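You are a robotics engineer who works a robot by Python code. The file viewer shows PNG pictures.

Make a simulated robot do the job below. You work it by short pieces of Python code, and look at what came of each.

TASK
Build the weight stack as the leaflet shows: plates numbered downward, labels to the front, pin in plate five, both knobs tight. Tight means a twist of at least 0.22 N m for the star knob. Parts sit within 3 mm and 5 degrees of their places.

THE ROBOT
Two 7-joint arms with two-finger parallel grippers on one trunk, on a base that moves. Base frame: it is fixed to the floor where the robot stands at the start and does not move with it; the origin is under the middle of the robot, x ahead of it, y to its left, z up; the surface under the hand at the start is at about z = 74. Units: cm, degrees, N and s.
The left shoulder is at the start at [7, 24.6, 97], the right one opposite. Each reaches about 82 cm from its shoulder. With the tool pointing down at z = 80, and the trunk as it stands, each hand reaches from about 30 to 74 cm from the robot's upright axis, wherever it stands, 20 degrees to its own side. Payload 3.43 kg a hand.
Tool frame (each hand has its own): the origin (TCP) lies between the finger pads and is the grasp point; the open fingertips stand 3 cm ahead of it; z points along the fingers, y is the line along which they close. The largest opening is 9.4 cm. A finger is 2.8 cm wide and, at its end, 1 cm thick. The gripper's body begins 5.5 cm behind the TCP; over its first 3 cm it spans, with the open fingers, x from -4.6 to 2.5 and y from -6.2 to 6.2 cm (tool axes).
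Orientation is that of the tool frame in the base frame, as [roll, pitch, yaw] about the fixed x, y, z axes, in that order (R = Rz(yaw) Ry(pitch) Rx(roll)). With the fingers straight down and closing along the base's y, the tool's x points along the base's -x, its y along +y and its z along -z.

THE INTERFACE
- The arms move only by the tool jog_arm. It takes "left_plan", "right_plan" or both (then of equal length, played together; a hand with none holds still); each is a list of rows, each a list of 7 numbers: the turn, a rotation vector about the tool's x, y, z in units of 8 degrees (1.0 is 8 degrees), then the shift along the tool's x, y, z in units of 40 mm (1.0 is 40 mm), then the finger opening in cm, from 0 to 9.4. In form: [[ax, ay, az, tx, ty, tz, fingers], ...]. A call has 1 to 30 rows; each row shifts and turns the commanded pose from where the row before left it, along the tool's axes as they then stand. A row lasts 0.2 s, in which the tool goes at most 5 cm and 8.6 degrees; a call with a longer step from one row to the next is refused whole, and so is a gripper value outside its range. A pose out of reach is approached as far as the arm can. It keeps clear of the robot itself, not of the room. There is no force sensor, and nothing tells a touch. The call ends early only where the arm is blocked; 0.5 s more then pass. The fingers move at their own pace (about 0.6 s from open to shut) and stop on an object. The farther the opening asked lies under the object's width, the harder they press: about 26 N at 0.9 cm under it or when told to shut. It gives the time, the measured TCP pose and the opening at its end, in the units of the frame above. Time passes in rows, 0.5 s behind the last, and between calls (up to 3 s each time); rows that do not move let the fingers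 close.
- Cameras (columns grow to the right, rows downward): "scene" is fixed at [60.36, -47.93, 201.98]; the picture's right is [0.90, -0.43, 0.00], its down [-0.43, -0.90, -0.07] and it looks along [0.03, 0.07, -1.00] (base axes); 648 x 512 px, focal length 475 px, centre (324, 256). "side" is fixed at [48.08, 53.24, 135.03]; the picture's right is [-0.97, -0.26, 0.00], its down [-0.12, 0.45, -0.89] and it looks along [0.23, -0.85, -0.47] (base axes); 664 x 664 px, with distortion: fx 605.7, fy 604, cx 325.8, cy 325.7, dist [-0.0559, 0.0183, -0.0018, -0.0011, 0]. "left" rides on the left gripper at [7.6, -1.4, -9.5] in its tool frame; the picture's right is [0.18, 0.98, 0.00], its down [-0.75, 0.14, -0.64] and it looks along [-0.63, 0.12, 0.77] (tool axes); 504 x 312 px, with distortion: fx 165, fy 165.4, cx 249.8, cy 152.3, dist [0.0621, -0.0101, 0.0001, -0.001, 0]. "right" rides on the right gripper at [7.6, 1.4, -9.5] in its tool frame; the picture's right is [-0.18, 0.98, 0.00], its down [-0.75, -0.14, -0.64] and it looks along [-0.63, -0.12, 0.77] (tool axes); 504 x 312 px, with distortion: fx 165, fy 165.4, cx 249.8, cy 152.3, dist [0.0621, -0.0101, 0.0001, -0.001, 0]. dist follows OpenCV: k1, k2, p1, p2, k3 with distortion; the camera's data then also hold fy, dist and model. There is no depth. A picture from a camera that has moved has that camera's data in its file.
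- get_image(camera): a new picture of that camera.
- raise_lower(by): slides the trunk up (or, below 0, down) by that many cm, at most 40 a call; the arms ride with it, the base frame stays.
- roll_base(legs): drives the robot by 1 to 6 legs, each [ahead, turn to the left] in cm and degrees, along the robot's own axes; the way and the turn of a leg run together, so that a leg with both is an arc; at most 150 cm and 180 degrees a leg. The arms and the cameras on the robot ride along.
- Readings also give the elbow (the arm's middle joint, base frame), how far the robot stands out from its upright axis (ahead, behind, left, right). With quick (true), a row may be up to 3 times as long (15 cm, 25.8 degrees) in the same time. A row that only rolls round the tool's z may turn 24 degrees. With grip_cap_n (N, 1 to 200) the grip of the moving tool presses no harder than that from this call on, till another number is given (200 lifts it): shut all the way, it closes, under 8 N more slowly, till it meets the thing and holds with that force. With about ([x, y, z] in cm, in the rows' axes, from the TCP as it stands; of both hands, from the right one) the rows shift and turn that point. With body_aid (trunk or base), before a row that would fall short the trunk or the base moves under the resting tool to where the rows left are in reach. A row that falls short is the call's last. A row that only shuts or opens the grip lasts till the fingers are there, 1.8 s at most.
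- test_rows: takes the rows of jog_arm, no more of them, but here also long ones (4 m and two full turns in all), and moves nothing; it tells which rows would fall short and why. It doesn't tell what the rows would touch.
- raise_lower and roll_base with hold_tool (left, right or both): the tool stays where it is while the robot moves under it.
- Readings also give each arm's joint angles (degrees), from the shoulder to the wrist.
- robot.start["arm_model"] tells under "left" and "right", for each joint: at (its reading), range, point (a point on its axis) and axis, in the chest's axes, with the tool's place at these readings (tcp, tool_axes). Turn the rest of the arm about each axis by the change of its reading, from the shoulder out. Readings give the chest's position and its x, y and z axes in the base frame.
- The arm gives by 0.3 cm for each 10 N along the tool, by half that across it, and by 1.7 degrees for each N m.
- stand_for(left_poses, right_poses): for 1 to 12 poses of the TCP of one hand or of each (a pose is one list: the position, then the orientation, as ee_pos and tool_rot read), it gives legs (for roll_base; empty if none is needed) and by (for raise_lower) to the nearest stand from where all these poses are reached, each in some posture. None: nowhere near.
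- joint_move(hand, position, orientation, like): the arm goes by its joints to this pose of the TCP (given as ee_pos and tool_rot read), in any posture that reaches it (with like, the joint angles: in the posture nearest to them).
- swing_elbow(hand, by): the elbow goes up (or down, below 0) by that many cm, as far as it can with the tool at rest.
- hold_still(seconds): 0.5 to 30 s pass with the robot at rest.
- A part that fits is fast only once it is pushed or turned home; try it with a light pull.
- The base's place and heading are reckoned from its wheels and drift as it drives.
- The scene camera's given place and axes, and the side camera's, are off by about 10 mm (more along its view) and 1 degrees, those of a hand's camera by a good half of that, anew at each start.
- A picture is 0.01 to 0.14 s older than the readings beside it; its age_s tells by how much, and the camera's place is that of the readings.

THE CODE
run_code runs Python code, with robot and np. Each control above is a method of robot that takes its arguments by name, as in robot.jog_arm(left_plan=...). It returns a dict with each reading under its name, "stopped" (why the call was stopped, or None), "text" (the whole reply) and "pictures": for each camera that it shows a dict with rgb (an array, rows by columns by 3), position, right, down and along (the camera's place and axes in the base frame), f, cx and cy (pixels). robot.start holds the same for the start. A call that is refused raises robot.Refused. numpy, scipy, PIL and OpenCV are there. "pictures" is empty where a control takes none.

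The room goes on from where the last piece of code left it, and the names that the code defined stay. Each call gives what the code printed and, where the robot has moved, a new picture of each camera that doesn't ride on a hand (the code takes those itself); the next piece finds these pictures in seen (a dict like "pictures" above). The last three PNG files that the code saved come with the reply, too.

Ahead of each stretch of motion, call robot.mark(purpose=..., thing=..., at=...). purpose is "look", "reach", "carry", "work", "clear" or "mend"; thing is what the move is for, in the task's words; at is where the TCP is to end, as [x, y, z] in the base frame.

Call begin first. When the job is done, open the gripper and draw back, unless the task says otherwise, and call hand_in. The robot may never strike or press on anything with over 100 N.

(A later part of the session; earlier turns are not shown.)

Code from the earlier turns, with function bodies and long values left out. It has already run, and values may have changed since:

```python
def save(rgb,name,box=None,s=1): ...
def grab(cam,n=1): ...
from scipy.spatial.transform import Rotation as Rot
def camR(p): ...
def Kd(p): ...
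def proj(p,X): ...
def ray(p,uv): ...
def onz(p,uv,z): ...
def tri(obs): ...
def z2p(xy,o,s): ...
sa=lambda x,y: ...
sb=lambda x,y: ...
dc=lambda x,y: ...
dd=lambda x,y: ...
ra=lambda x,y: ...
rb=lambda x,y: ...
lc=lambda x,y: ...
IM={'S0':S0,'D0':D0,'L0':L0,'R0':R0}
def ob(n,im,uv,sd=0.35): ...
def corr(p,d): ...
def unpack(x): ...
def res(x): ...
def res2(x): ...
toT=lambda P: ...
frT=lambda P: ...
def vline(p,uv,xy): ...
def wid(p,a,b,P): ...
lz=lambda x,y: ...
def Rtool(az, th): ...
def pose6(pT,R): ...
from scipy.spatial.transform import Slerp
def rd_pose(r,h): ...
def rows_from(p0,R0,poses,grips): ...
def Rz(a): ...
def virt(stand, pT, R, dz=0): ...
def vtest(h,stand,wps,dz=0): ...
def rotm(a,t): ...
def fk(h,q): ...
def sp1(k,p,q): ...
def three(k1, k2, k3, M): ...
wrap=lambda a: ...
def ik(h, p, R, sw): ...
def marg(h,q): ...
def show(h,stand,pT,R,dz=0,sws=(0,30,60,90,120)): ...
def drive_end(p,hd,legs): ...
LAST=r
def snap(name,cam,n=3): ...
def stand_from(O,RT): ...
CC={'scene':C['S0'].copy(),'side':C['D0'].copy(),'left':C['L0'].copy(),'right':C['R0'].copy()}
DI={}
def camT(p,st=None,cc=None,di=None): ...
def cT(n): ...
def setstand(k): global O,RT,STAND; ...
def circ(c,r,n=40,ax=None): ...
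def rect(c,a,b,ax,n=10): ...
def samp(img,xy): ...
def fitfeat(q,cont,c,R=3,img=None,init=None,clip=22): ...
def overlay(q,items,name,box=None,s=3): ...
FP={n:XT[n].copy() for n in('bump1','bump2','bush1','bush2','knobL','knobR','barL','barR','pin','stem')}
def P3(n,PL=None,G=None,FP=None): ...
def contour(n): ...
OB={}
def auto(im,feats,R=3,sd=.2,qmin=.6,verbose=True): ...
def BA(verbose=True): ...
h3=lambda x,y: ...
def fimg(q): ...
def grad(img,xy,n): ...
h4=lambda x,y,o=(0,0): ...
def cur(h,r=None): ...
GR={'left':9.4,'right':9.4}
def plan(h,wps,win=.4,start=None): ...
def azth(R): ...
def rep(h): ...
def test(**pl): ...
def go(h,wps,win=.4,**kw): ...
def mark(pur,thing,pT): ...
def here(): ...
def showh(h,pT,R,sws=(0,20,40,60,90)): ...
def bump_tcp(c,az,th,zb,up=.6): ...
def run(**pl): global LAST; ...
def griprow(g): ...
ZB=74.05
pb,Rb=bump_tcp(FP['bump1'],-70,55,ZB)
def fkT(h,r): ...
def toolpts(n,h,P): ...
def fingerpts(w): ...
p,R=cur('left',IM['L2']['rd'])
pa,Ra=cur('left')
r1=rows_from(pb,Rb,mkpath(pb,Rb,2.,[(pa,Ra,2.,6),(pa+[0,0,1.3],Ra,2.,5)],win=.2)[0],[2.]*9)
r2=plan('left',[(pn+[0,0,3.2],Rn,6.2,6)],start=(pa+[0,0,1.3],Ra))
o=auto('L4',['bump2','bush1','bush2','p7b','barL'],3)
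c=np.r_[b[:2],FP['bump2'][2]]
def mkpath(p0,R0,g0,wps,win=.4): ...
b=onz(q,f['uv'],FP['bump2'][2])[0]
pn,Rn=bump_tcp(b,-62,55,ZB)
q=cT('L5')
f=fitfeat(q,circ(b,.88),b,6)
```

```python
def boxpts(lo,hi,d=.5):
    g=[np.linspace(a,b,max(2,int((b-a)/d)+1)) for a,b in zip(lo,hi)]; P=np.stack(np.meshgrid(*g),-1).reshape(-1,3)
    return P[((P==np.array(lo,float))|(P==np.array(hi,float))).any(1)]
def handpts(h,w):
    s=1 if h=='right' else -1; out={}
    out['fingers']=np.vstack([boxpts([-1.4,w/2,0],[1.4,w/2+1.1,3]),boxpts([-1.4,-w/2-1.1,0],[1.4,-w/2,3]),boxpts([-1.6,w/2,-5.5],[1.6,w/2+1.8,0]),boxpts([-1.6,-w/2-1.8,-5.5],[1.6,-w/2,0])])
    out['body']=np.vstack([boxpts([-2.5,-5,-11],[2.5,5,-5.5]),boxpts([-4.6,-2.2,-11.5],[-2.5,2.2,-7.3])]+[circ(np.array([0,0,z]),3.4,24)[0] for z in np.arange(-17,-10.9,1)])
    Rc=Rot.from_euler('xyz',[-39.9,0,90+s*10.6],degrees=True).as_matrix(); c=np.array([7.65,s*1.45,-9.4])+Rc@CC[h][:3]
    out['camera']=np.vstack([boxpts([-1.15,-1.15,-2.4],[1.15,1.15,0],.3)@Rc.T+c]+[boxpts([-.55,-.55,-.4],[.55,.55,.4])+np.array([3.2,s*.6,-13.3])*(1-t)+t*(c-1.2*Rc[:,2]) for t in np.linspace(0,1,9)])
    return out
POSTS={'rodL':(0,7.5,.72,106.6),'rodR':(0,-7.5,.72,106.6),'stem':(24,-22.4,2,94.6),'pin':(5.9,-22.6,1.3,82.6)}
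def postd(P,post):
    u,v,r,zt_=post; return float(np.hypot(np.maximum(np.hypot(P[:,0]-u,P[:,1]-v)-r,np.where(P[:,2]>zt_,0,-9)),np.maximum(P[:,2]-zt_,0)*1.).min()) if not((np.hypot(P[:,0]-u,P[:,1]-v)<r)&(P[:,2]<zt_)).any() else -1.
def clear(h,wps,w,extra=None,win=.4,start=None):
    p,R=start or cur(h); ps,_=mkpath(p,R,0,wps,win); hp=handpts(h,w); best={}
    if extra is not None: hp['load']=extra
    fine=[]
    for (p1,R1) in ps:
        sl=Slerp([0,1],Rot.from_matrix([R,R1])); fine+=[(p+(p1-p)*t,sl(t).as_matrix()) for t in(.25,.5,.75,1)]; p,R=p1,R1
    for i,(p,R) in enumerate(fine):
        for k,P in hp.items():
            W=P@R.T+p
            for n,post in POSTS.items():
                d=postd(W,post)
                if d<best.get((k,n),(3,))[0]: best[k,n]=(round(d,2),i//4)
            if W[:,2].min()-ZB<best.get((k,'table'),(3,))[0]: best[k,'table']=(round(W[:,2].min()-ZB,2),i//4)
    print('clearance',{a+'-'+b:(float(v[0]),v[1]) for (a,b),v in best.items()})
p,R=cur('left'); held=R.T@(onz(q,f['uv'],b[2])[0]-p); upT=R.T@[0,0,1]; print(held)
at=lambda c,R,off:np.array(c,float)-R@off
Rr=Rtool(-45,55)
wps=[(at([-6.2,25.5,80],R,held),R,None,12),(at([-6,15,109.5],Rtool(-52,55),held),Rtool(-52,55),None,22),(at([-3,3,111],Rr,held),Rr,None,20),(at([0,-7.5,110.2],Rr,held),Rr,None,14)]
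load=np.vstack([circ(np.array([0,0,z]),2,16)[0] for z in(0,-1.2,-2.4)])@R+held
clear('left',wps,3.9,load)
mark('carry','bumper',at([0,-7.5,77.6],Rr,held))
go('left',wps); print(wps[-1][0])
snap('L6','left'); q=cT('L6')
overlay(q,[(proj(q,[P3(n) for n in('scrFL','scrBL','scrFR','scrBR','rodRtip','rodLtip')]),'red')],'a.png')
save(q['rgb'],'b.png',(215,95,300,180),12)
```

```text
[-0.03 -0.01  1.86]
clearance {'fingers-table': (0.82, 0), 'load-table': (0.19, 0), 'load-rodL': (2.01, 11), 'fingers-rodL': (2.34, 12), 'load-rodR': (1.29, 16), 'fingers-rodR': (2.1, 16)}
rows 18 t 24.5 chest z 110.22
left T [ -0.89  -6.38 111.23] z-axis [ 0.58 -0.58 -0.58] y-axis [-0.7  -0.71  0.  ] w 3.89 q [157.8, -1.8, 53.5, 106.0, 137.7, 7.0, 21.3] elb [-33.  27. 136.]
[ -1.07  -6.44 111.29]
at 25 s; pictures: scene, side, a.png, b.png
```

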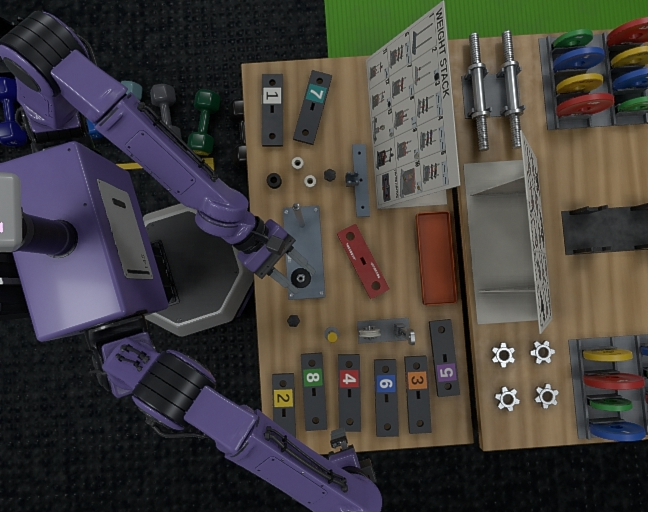

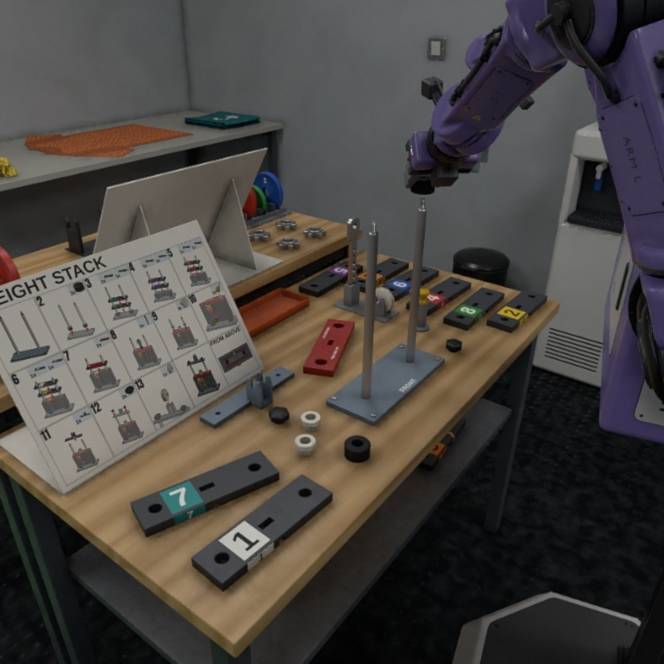

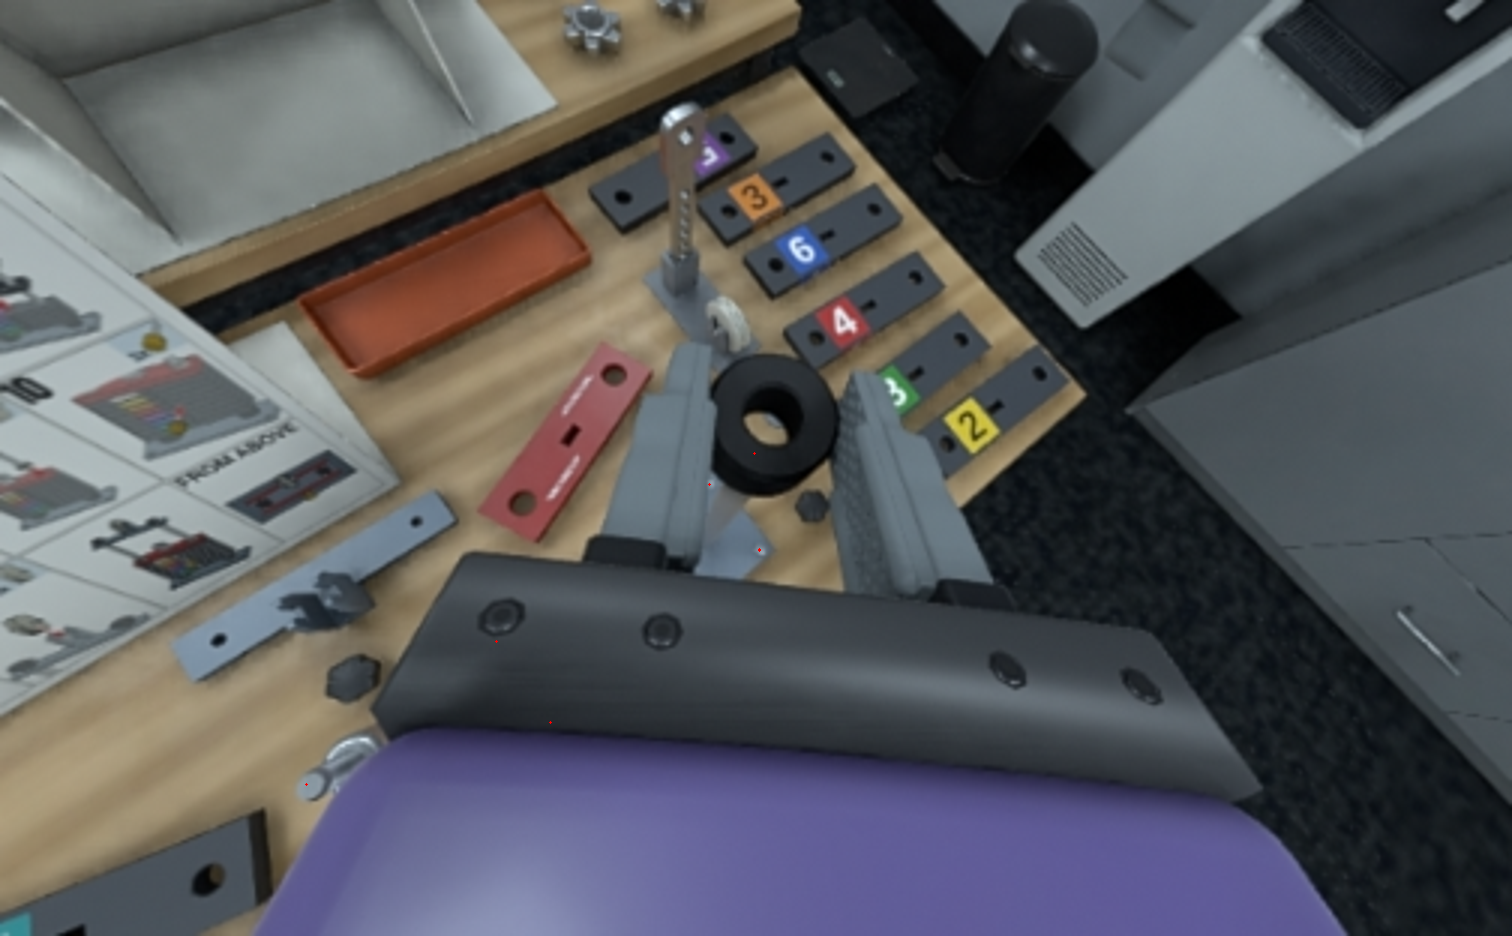

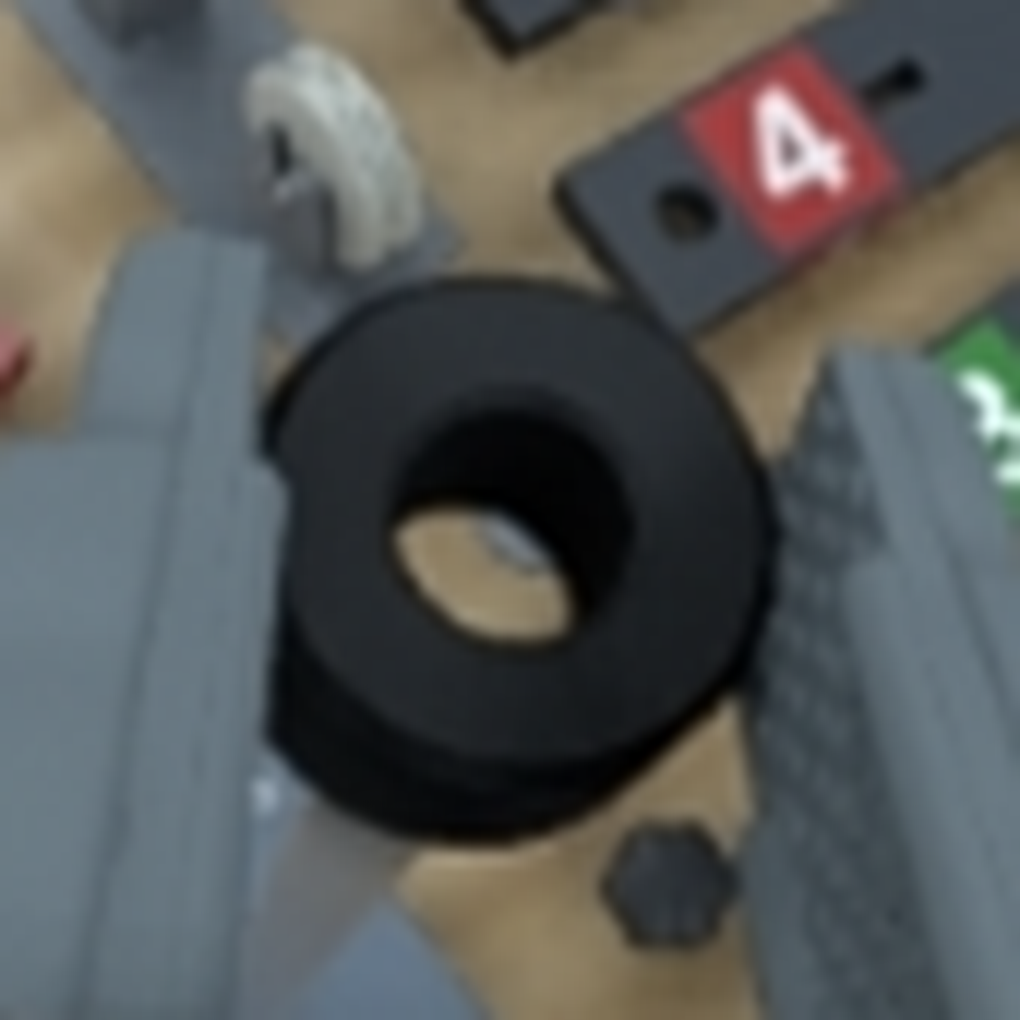

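```python
o=auto('L6',['p5a','p5b','p3a','p3b','p6a','p6b','p4a','p4b','p8b','p2a','p2b','p2l','p3l','redL','redR','reds','barL','barR','p7b'],2,qmin=.8)
OB['L6'].update({n:(h3(*v),.5) for n,v in dict(rodLtip=(311,786),scrFR=(759,550)).items()})
BA(); print(DI['L6'])
q=cT('L6'); p,R=cur('left'); c=p+R@held; f=fitfeat(q,circ(c,2.0),c,2); f2=fitfeat(q,circ(c,.9),c,2); print(c,onz(q,f['uv'],c[2]),f['dr'],f['q'],onz(q,f2['uv'],c[2]),f2['dr'],f2['q'])
S=grab('scene',8); qs=camT(S); c_=proj(qs,[c,P3('rodRtip')]); print(c_)
overlay(qs,[(c_[0],'red'),(c_[1],'lime')],'a.png',(280,258,322,300),22)
D=grab('side',8); qd=camT(D); overlay(qd,[(proj(qd,c-[0,0,2.4]),'red'),(proj(qd,[P3('rodRtip'),P3('rodLtip')]),'lime')],'b.png',(360,160,450,250),11)
```

```text
L6 p5a[-0.4 -0.1]r-0.4q1.0 p5b[-0.1  0.1]r-0.4q1.0 p3a[-0.2  0.2]r-0.4q0.8 p3b[-0.1  0.1]r-0.5q1.0 p6a[-0.3 -0. ]r-0.3q1.0 p6b[-0.3  0.1]r-0.5q1.0 p4a[-0.2  0.1]r-0.2q1.0 p4b[-0.4 -0.1]r-0.4q0.8 p8b[-0.3 -0.1]r-0.4q0.8 p2a[-0.3 -0.1]r-0.2q1.0 p2b[-0.3  0. ]r-0.4q1.0 p2l[-0.1 -0.1]r0.1q1.0 p3l[-0.1 -0.1]r0.2q1.0 redL[ 0.1 -0. ]r0.1q1.0 redR[0.1 0.1]r0.1q1.0 reds[-0.  -0.2]r-0.2q0.9 barL[-0.   0.2]r-0.3q1.0 barR[-0.1  0.1]r-0.4q1.0 p7b[ 0.1 -0.1]r-0.1q1.0
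chi2 81 of 410
left [-0.54  0.03 -0.42  0.72 -0.3   0.08] sd [0.11 0.08 0.19 0.07 0.06 0.09]
right [ 0.19  0.02  0.03 -0.08  0.59 -0.15] sd [0.1  0.12 0.22 0.11 0.09 0.09]
stand [ 60.02 -38.96 -22.26] sd [0.1  0.1  0.14] {'zt': 75.56, 'zred': 75.57, 'lab': 3.76, 'labu': 0.04, 'su': 4.02, 'sv': 11.22, 'zs': 75.38, 'ztip': 106.49} sd zt 0.18
[-0.01 -0.02 -0.01  0.    0.02  0.01]
[  0.16  -7.43 110.14] [[  0.16  -7.58 110.14]] -0.3718189302342643 0.725 [[  0.17  -7.59 110.14]] -0.3684799810761264 0.95
[[300.61 277.32]
 [300.55 277.97]]
at 25 s; pictures: a.png, b.png
```

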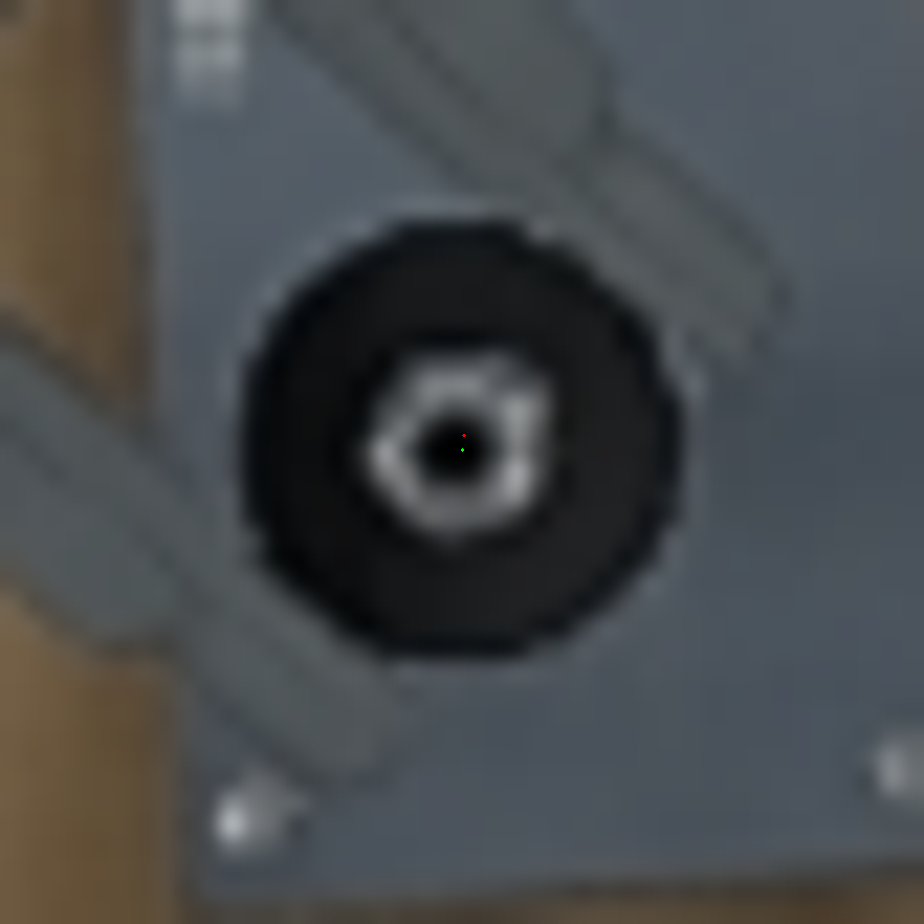

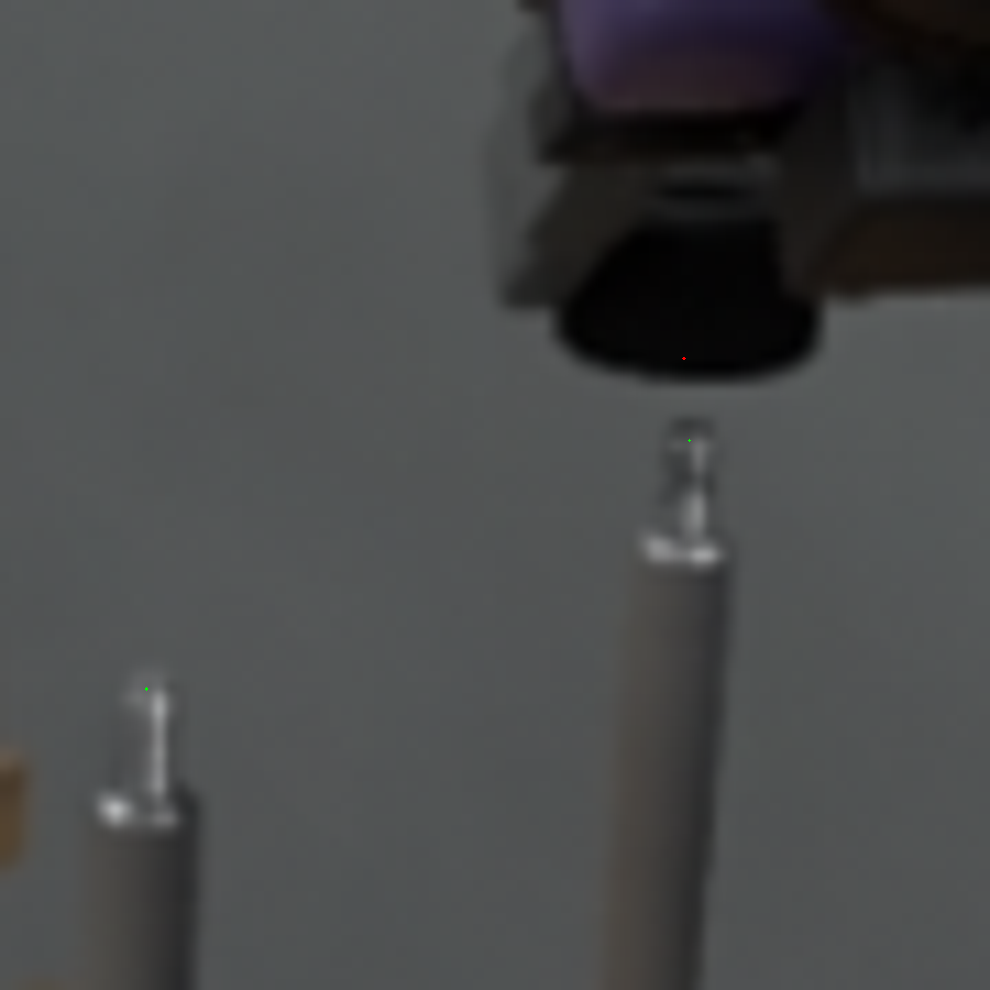

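```python
POSTS['rodL']=(0,7.5,.72,106.8); POSTS['rodR']=(0,-7.5,.72,106.8)
held=R.T@(np.array([.17,-7.52,c[2]])-p)
t1=at([0,-7.5,106.1],Rr,held)
go('left',[(at([0,-7.5,109.4],Rr,held),Rr,None,4),(t1,Rr,None,4)]); e=cur('left')[0]-t1; print('err',e)
if e[2]<.3:
    R2=Rtool(-35,55); t2=at([0,-7.5,77.65],R2,held)
    wps=[(at([0,-7.5,z],Rtool(a,55),held),Rtool(a,55),None,v) for z,a,v in((98,-40,14),(90,-35,14),(79.5,-35,14),(77.65,-35,4))]
    clear('left',wps,3.9); go('left',wps); print('err',cur('left')[0]-t2)
snap('L7','left'); q=cT('L7'); overlay(q,[(proj(q,[P3(n) for n in('scrFL','scrBL','scrFR','scrBR')]),'red')],'a.png')
D=grab('side',4); save(D['rgb'],'b.png',(370,290,490,400),9)
```

```text
rows 8 t 26.7 chest z 110.22
left T [ -1.08  -6.45 107.19] z-axis [ 0.58 -0.58 -0.57] y-axis [-0.7  -0.71 -0.  ] w 3.89 q [159.6, -7.8, 49.1, 109.0, 140.7, -3.4, 26.8] elb [-33.  23. 136.]
err [-0.  -0.1  0. ]
clearance {'fingers-rodR': (1.18, 13), 'fingers-table': (1.82, 13)}
Traceback (most recent call last):
  File "code24", line 9, in <module>
    clear('left',wps,3.9); go('left',wps); print('err',cur('left')[0]-t2)
                           ~~^^^^^^^^^^^^
  File "code14", line 54, in go
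    if 'would fall short' in (t:=robot.test_rows(**{h+'_plan':rows[:30]})['text']): raise RuntimeError(t)
                                                                                    ^^^^^^^^^^^^^^^^^^^^^
RuntimeError: left hand would fall short: row 4, 5, 6, 7, 8, 9, 10, 11, 12, 13 (row 4: the arm would meet the robot's body; short by 2.8 cm and 2.0 degrees; another posture of the arm reaches the last pose; with body_aid the robot looks for a place from which the rows are in reach)
at 27 s; pictures: scene, side
```

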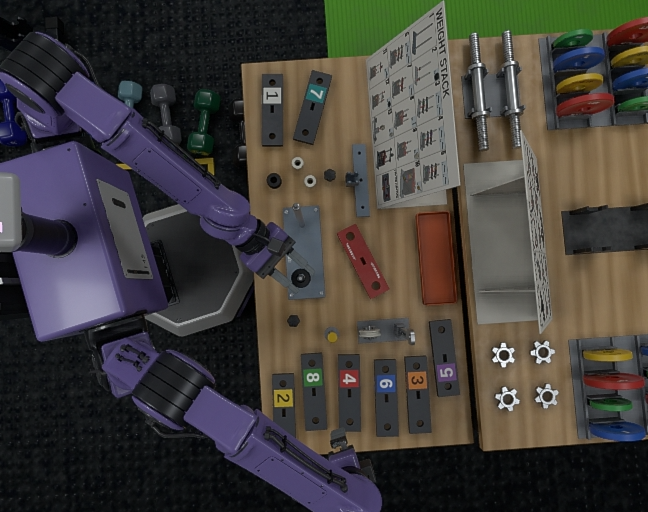

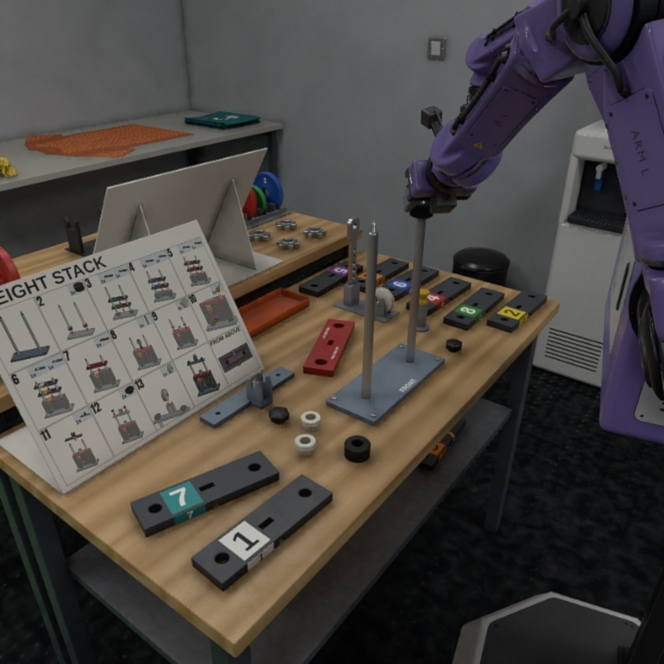

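```python
def bdown(azs): return [(at([0,-7.5,z],Rtool(a,55),held),Rtool(a,55),None,v) for z,a,v in zip((100,90,79.5,77.65),azs,(12,14,14,4))]
for azs in((-45,)*4,(-50,-52,-52,-52),(-55,-55,-55,-55),(-52,-45,-45,-45),(-25,-25,-25,-25)):
    print(azs); clear('left',bdown(azs),3.9); test(left=plan('left',bdown(azs)))
```

```text
(-45, -45, -45, -45)
clearance {'fingers-rodR': (1.18, 14), 'fingers-table': (1.82, 14)}
test [15] left hand would fall short: row 5, 6, 7, 8, 9, 10, 11, 12, 13, 14 (row 5: the arm would meet the robot's body; short by 1.5 cm and 0.0 degrees; another posture of the arm reaches the last pose; with body_aid the robot looks for a place from which the rows are in reach)
(-50, -52, -52, -52)
clearance {'fingers-rodR': (1.18, 14), 'fingers-table': (1.82, 14)}
test [15] every row is in reach
(-55, -55, -55, -55)
clearance {'fingers-rodR': (1.18, 14), 'body-rodL': (2.84, 4), 'fingers-table': (1.82, 14)}
test [15] every row is in reach
(-52, -45, -45, -45)
clearance {'fingers-rodR': (1.18, 14), 'fingers-table': (1.82, 14)}
test [15] left hand would fall short: row 6, 7, 8, 9, 10, 11, 12, 13, 14 (row 6: the arm would meet the robot's body; short by 1.6 cm and 1.0 degrees; another posture of the arm reaches the last pose; with body_aid the robot looks for a place from which the rows are in reach)
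(-25, -25, -25, -25)
clearance {'fingers-rodR': (1.18, 14), 'fingers-table': (1.82, 14)}
test [15] left hand would fall short: row 3, 4, 5, 6, 7, 8, 9, 10, 11, 12, 13, 14 (row 3: the arm would meet the robot's body; short by 2.3 cm and 7.0 degrees; another posture of the arm reaches the last pose; with body_aid the robot looks for a place from which the rows are in reach)
at 27 s; pictures: scene, side
```

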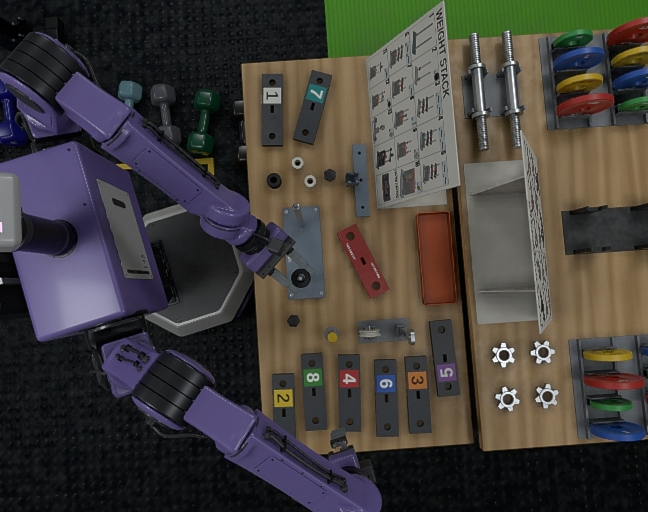

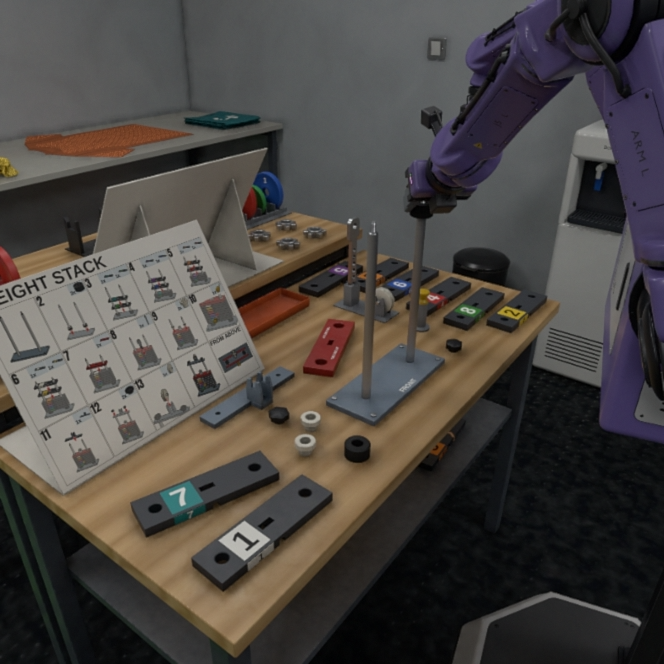

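```python
wps=bdown((-52,-53,-53,-53)); go('left',wps); print('err',cur('left')[0]-wps[-1][0])
snap('L7','left'); q=cT('L7'); overlay(q,[(proj(q,[P3(n) for n in('scrFL','scrBL','scrFR','scrBR')]),'red')],'a.png')
D=grab('side',4); save(D['rgb'],'b.png',(370,290,490,400),9)
```

```text
rows 15 t 30.2 chest z 110.13
left T [-0.92 -6.19 78.88] z-axis [ 0.49 -0.66 -0.57] y-axis [-0.8 -0.6  0. ] w 3.89 q [112.2, -18.1, 34.3, 96.7, 161.6, -32.0, -10.4] elb [-18.  23. 118.]
err [-0.01  0.03  0.14]
at 30 s; pictures: scene, side, a.png, b.png
```

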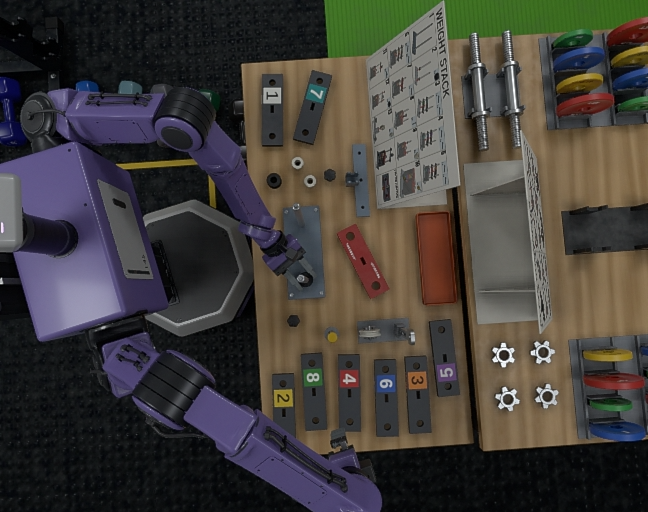

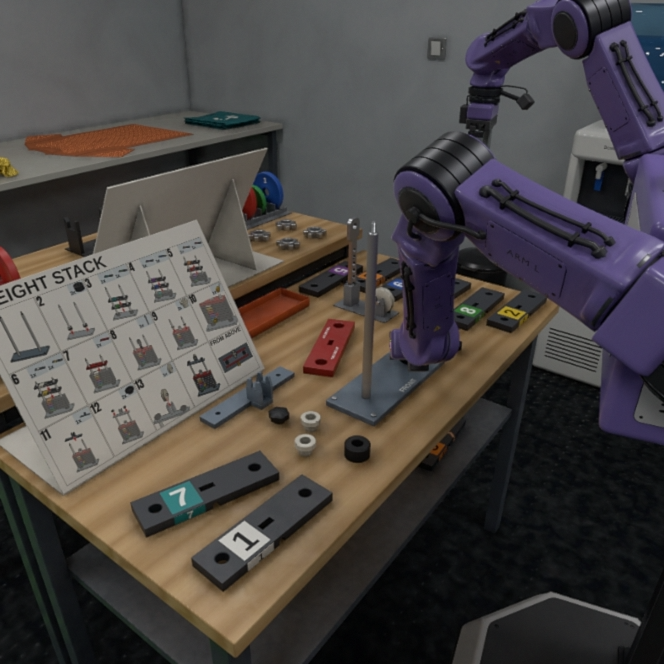

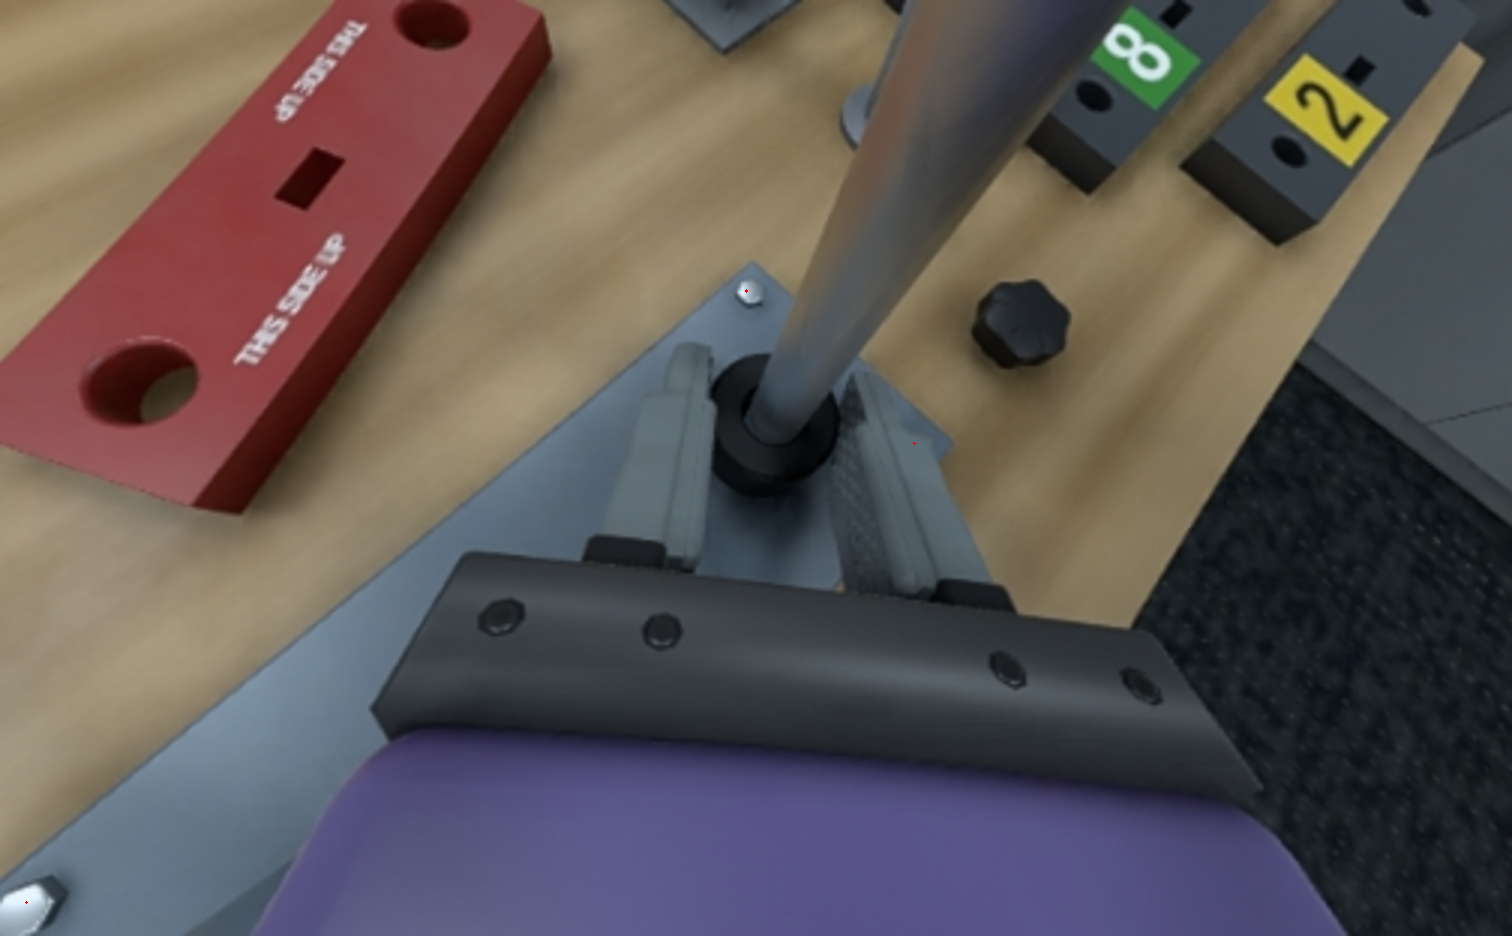

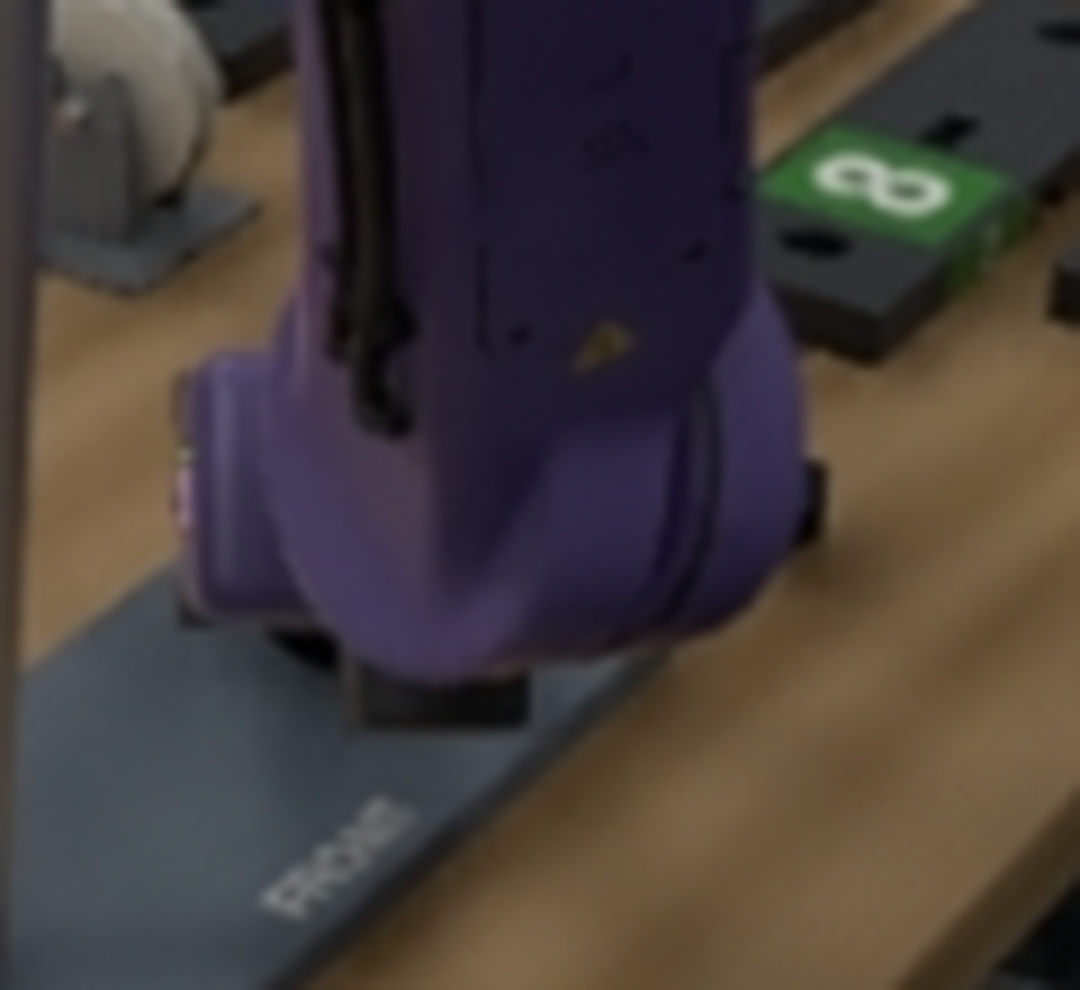

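```python
o=auto('L7',['redL','redR','reds','p2a','p2l','p8a'],2,qmin=.8)
OB['L7'].update({n:(h3(*v),.7) for n,v in dict(scrBR=(749,292)).items()}); OB['L7']['knobR']=(h3(1022,316),1.5)
p,R=cur('left'); pn,Rn=bump_tcp(FP['bump2'],-62,55,ZB)
mark('clear','bumper',p+[-5,5,4])
wps=[(p+[-4,4.5,3.5],R,None,14),([-9,9,83],R,None,18),([-8.5,19,82],Rn,None,18),(pn+[0,0,3.2],Rn,None,10)]
GR['left']=6.2; clear('left',wps,6.2)
rows=griprow(6.2)+plan('left',wps)
if test(left=rows):
    run(left=rows)
    snap('L8','left'); o=auto('L8',['bush1','bush2','p7b','barL','barR','redL'],3)
    q=cT('L8'); f=fitfeat(q,circ(FP['bump2'],.88),FP['bump2'],6); b=onz(q,f['uv'],FP['bump2'][2])[0]; print(b,FP['bump2'],f['dr'],f['q'])
    overlay(q,o+[(f['cont'],'yellow'),(proj(q,[P3(n) for n in('scrFL','scrBL','scrFR','scrBR')]),'red')],'a.png')
```

```text
L7 p2a[0.6 0.7]r-0.7q1.0 p2l[1.7 0.3]r0.2q1.0 p8a[0.7 0.6]r-0.6q1.0
clearance {'fingers-rodR': (2.27, 1), 'fingers-table': (2.04, 0), 'fingers-rodL': (2.18, 5)}
test [13] every row is in reach
rows 13 t 33.4 chest z 110.19
left T [-7.42 21.5  80.67] z-axis [ 0.38 -0.73 -0.57] y-axis [-0.88 -0.47  0.  ] w 6.19 q [123.4, 21.7, 9.0, 117.9, 95.1, -42.0, 19.0] elb [-25.  42. 122.]
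L8 bush1[0.1 0.7]r-0.5q0.8 bush2[0.2 1. ]r-0.2q1.0 p7b[1.1 0.5]r-0.3q0.9 barL[1.2 1.1]r-0.2q1.0
[-6.78 20.03 76.47] [-6.73 19.94 76.47] -0.023437249575443086 0.95
at 33 s; pictures: scene, side, a.png
```

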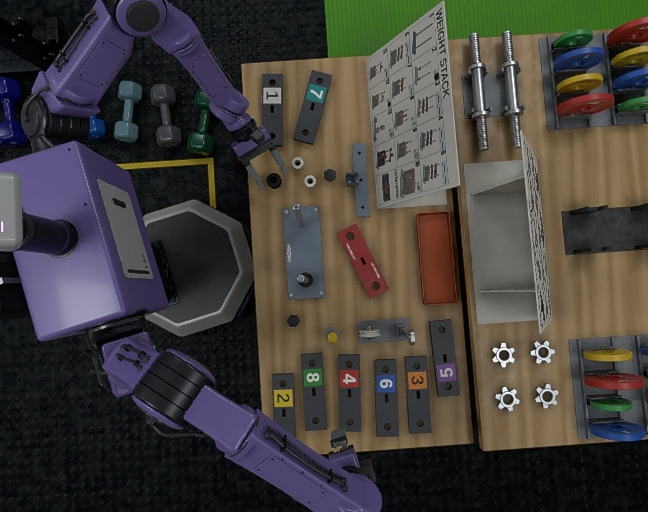

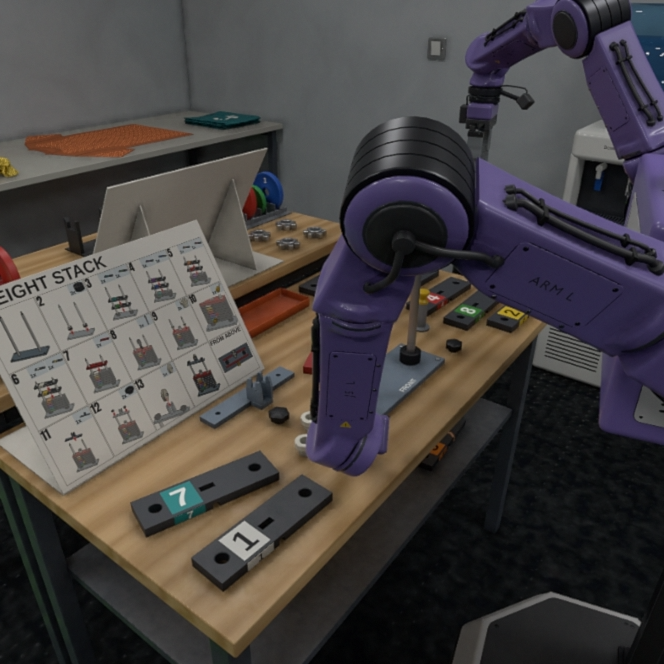

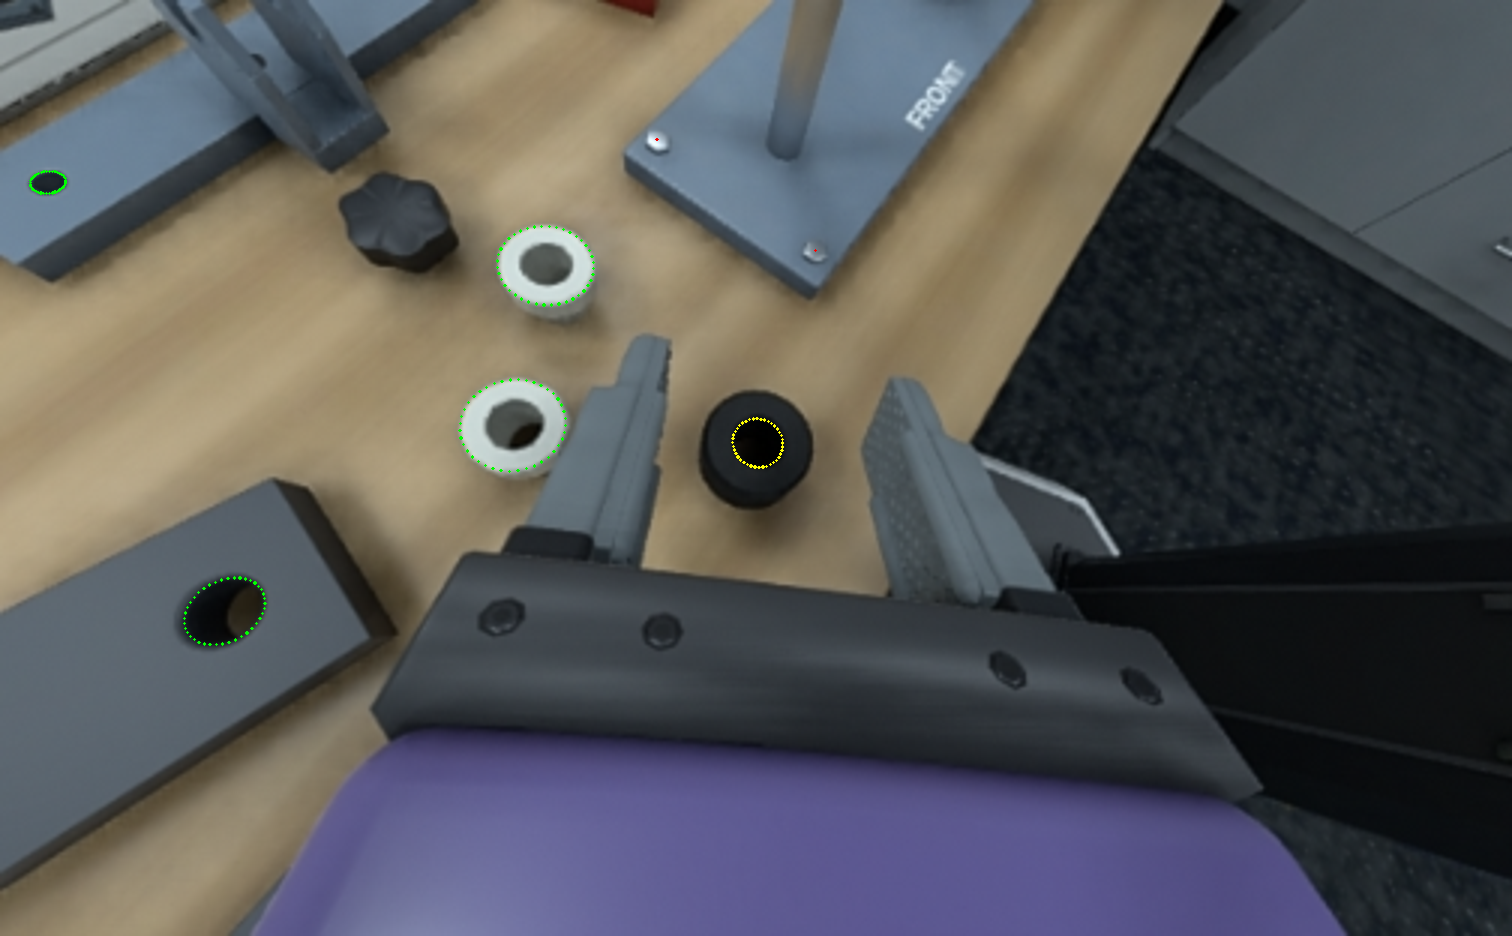

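```python
mark('reach','bumper',pn)
run(left=plan('left',[(pn,Rn,None,5)]))
assert np.linalg.norm(cur('left')[0]-pn)<.4
run(left=griprow(0)); assert 3.6<LAST['left_width']<4.1
snap('L9','left'); q=cT('L9'); f=fitfeat(q,circ(FP['bump2'],.88),FP['bump2'],6); b=onz(q,f['uv'],FP['bump2'][2])[0]
p,R=cur('left'); held=R.T@(b-p); print(b,held,f['q'])
def bw(c,a,v): return (at(c,Rtool(a,55),held),Rtool(a,55),None,v)
up=[bw([-6.7,19.8,80],-62,12),bw([-4,13,109.5],-75,22),bw([-1.5,9.5,110.6],-78,14),bw([0,7.5,110.2],-78,8)]
dn=[bw([0,7.5,z],-78,v) for z,v in((106.1,8),(79.5,15),(77.6,4))]
load=np.vstack([circ(np.array([0,0,z]),2,16)[0] for z in(0,-1.2,-2.4)])@R+held
clear('left',up,3.9,load)
if test(left=rows_from(p,R,[w[:2] for w in up+dn],[0]*7)):
    mark('carry','bumper',dn[-1][0]); go('left',up)
    snap('L10','left'); q=cT('L10'); o=auto('L10',['p5a','p5b','p3a','p3b','p6a','p6b','p4a','p4b','p8a','p8b','p2a','p2b','redL','redR','reds','barL','barR'],2,qmin=.85)
    p,R=cur('left'); c=p+R@held; f=fitfeat(q,circ(c,.9),c,2); print(c,onz(q,f['uv'],c[2]))
    overlay(q,o+[(proj(q,[P3(n) for n in('scrFL','scrBL','scrFR','scrBR','rodRtip','rodLtip')]),'red')],'a.png')
    S=grab('scene',8); qs=camT(S); overlay(qs,[(proj(qs,c),'red'),(proj(qs,P3('rodLtip')),'lime')],'b.png',(275,184,317,226),22)
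```

```text
rows 6 t 34.9 chest z 110.31
left T [-7.44 21.45 77.48] z-axis [ 0.38 -0.72 -0.58] y-axis [-0.88 -0.47 -0.  ] w 6.19 q [116.9, 21.3, 10.3, 114.2, 97.4, -42.1, 14.6] elb [-23.  43. 120.]
rows 1 t 35.9 chest z 110.31
left T [-7.48 21.44 77.48] z-axis [ 0.39 -0.72 -0.58] y-axis [-0.88 -0.47 -0.01] w 3.86 q [116.9, 21.5, 10.4, 114.4, 97.8, -41.8, 14.0] elb [-24.  43. 120.]
[-6.81 19.84 76.47] [0.17 0.17 1.99] 0.85
clearance {'fingers-table': (0.7, 0), 'load-table': (0.18, 0), 'load-rodL': (1.13, 11), 'fingers-rodL': (1.87, 13)}
test [7] every row is in reach
rows 14 t 39.1 chest z 110.12
left T [ -0.35   9.22 111.23] z-axis [ 0.17 -0.8  -0.57] y-axis [-0.98 -0.21  0.  ] w 3.86 q [159.0, 2.4, 21.5, 101.5, 72.6, -65.0, 92.8] elb [-34.  30. 136.]
L10 p5b[-0.1 -0.2]r-0.4q1.0 p3a[-0.1 -0.1]r-0.4q1.0 p3b[-0.2  0.1]r-0.5q1.0 p6b[-0.2  0. ]r-0.5q1.0 p4a[-0.2 -0.2]r-0.5q0.8 p4b[-0.3 -0.1]r-0.5q1.0 p8b[-0.3  0.1]r-0.5q1.0 p2a[-0.3 -0.2]r-0.4q1.0 p2b[-0.3  0.1]r-0.4q1.0 redL[-0.3 -0.2]r0.2q1.0 redR[-0.1 -0.1]r-0.1q1.0 reds[-0.2 -0.3]r-0.1q1.0 barR[-0.2 -0.3]r-0.3q1.0
[ -0.16   7.49 110.23] [[  0.03   7.61 110.23]]
at 39 s; pictures: scene, side, a.png, b.png
```

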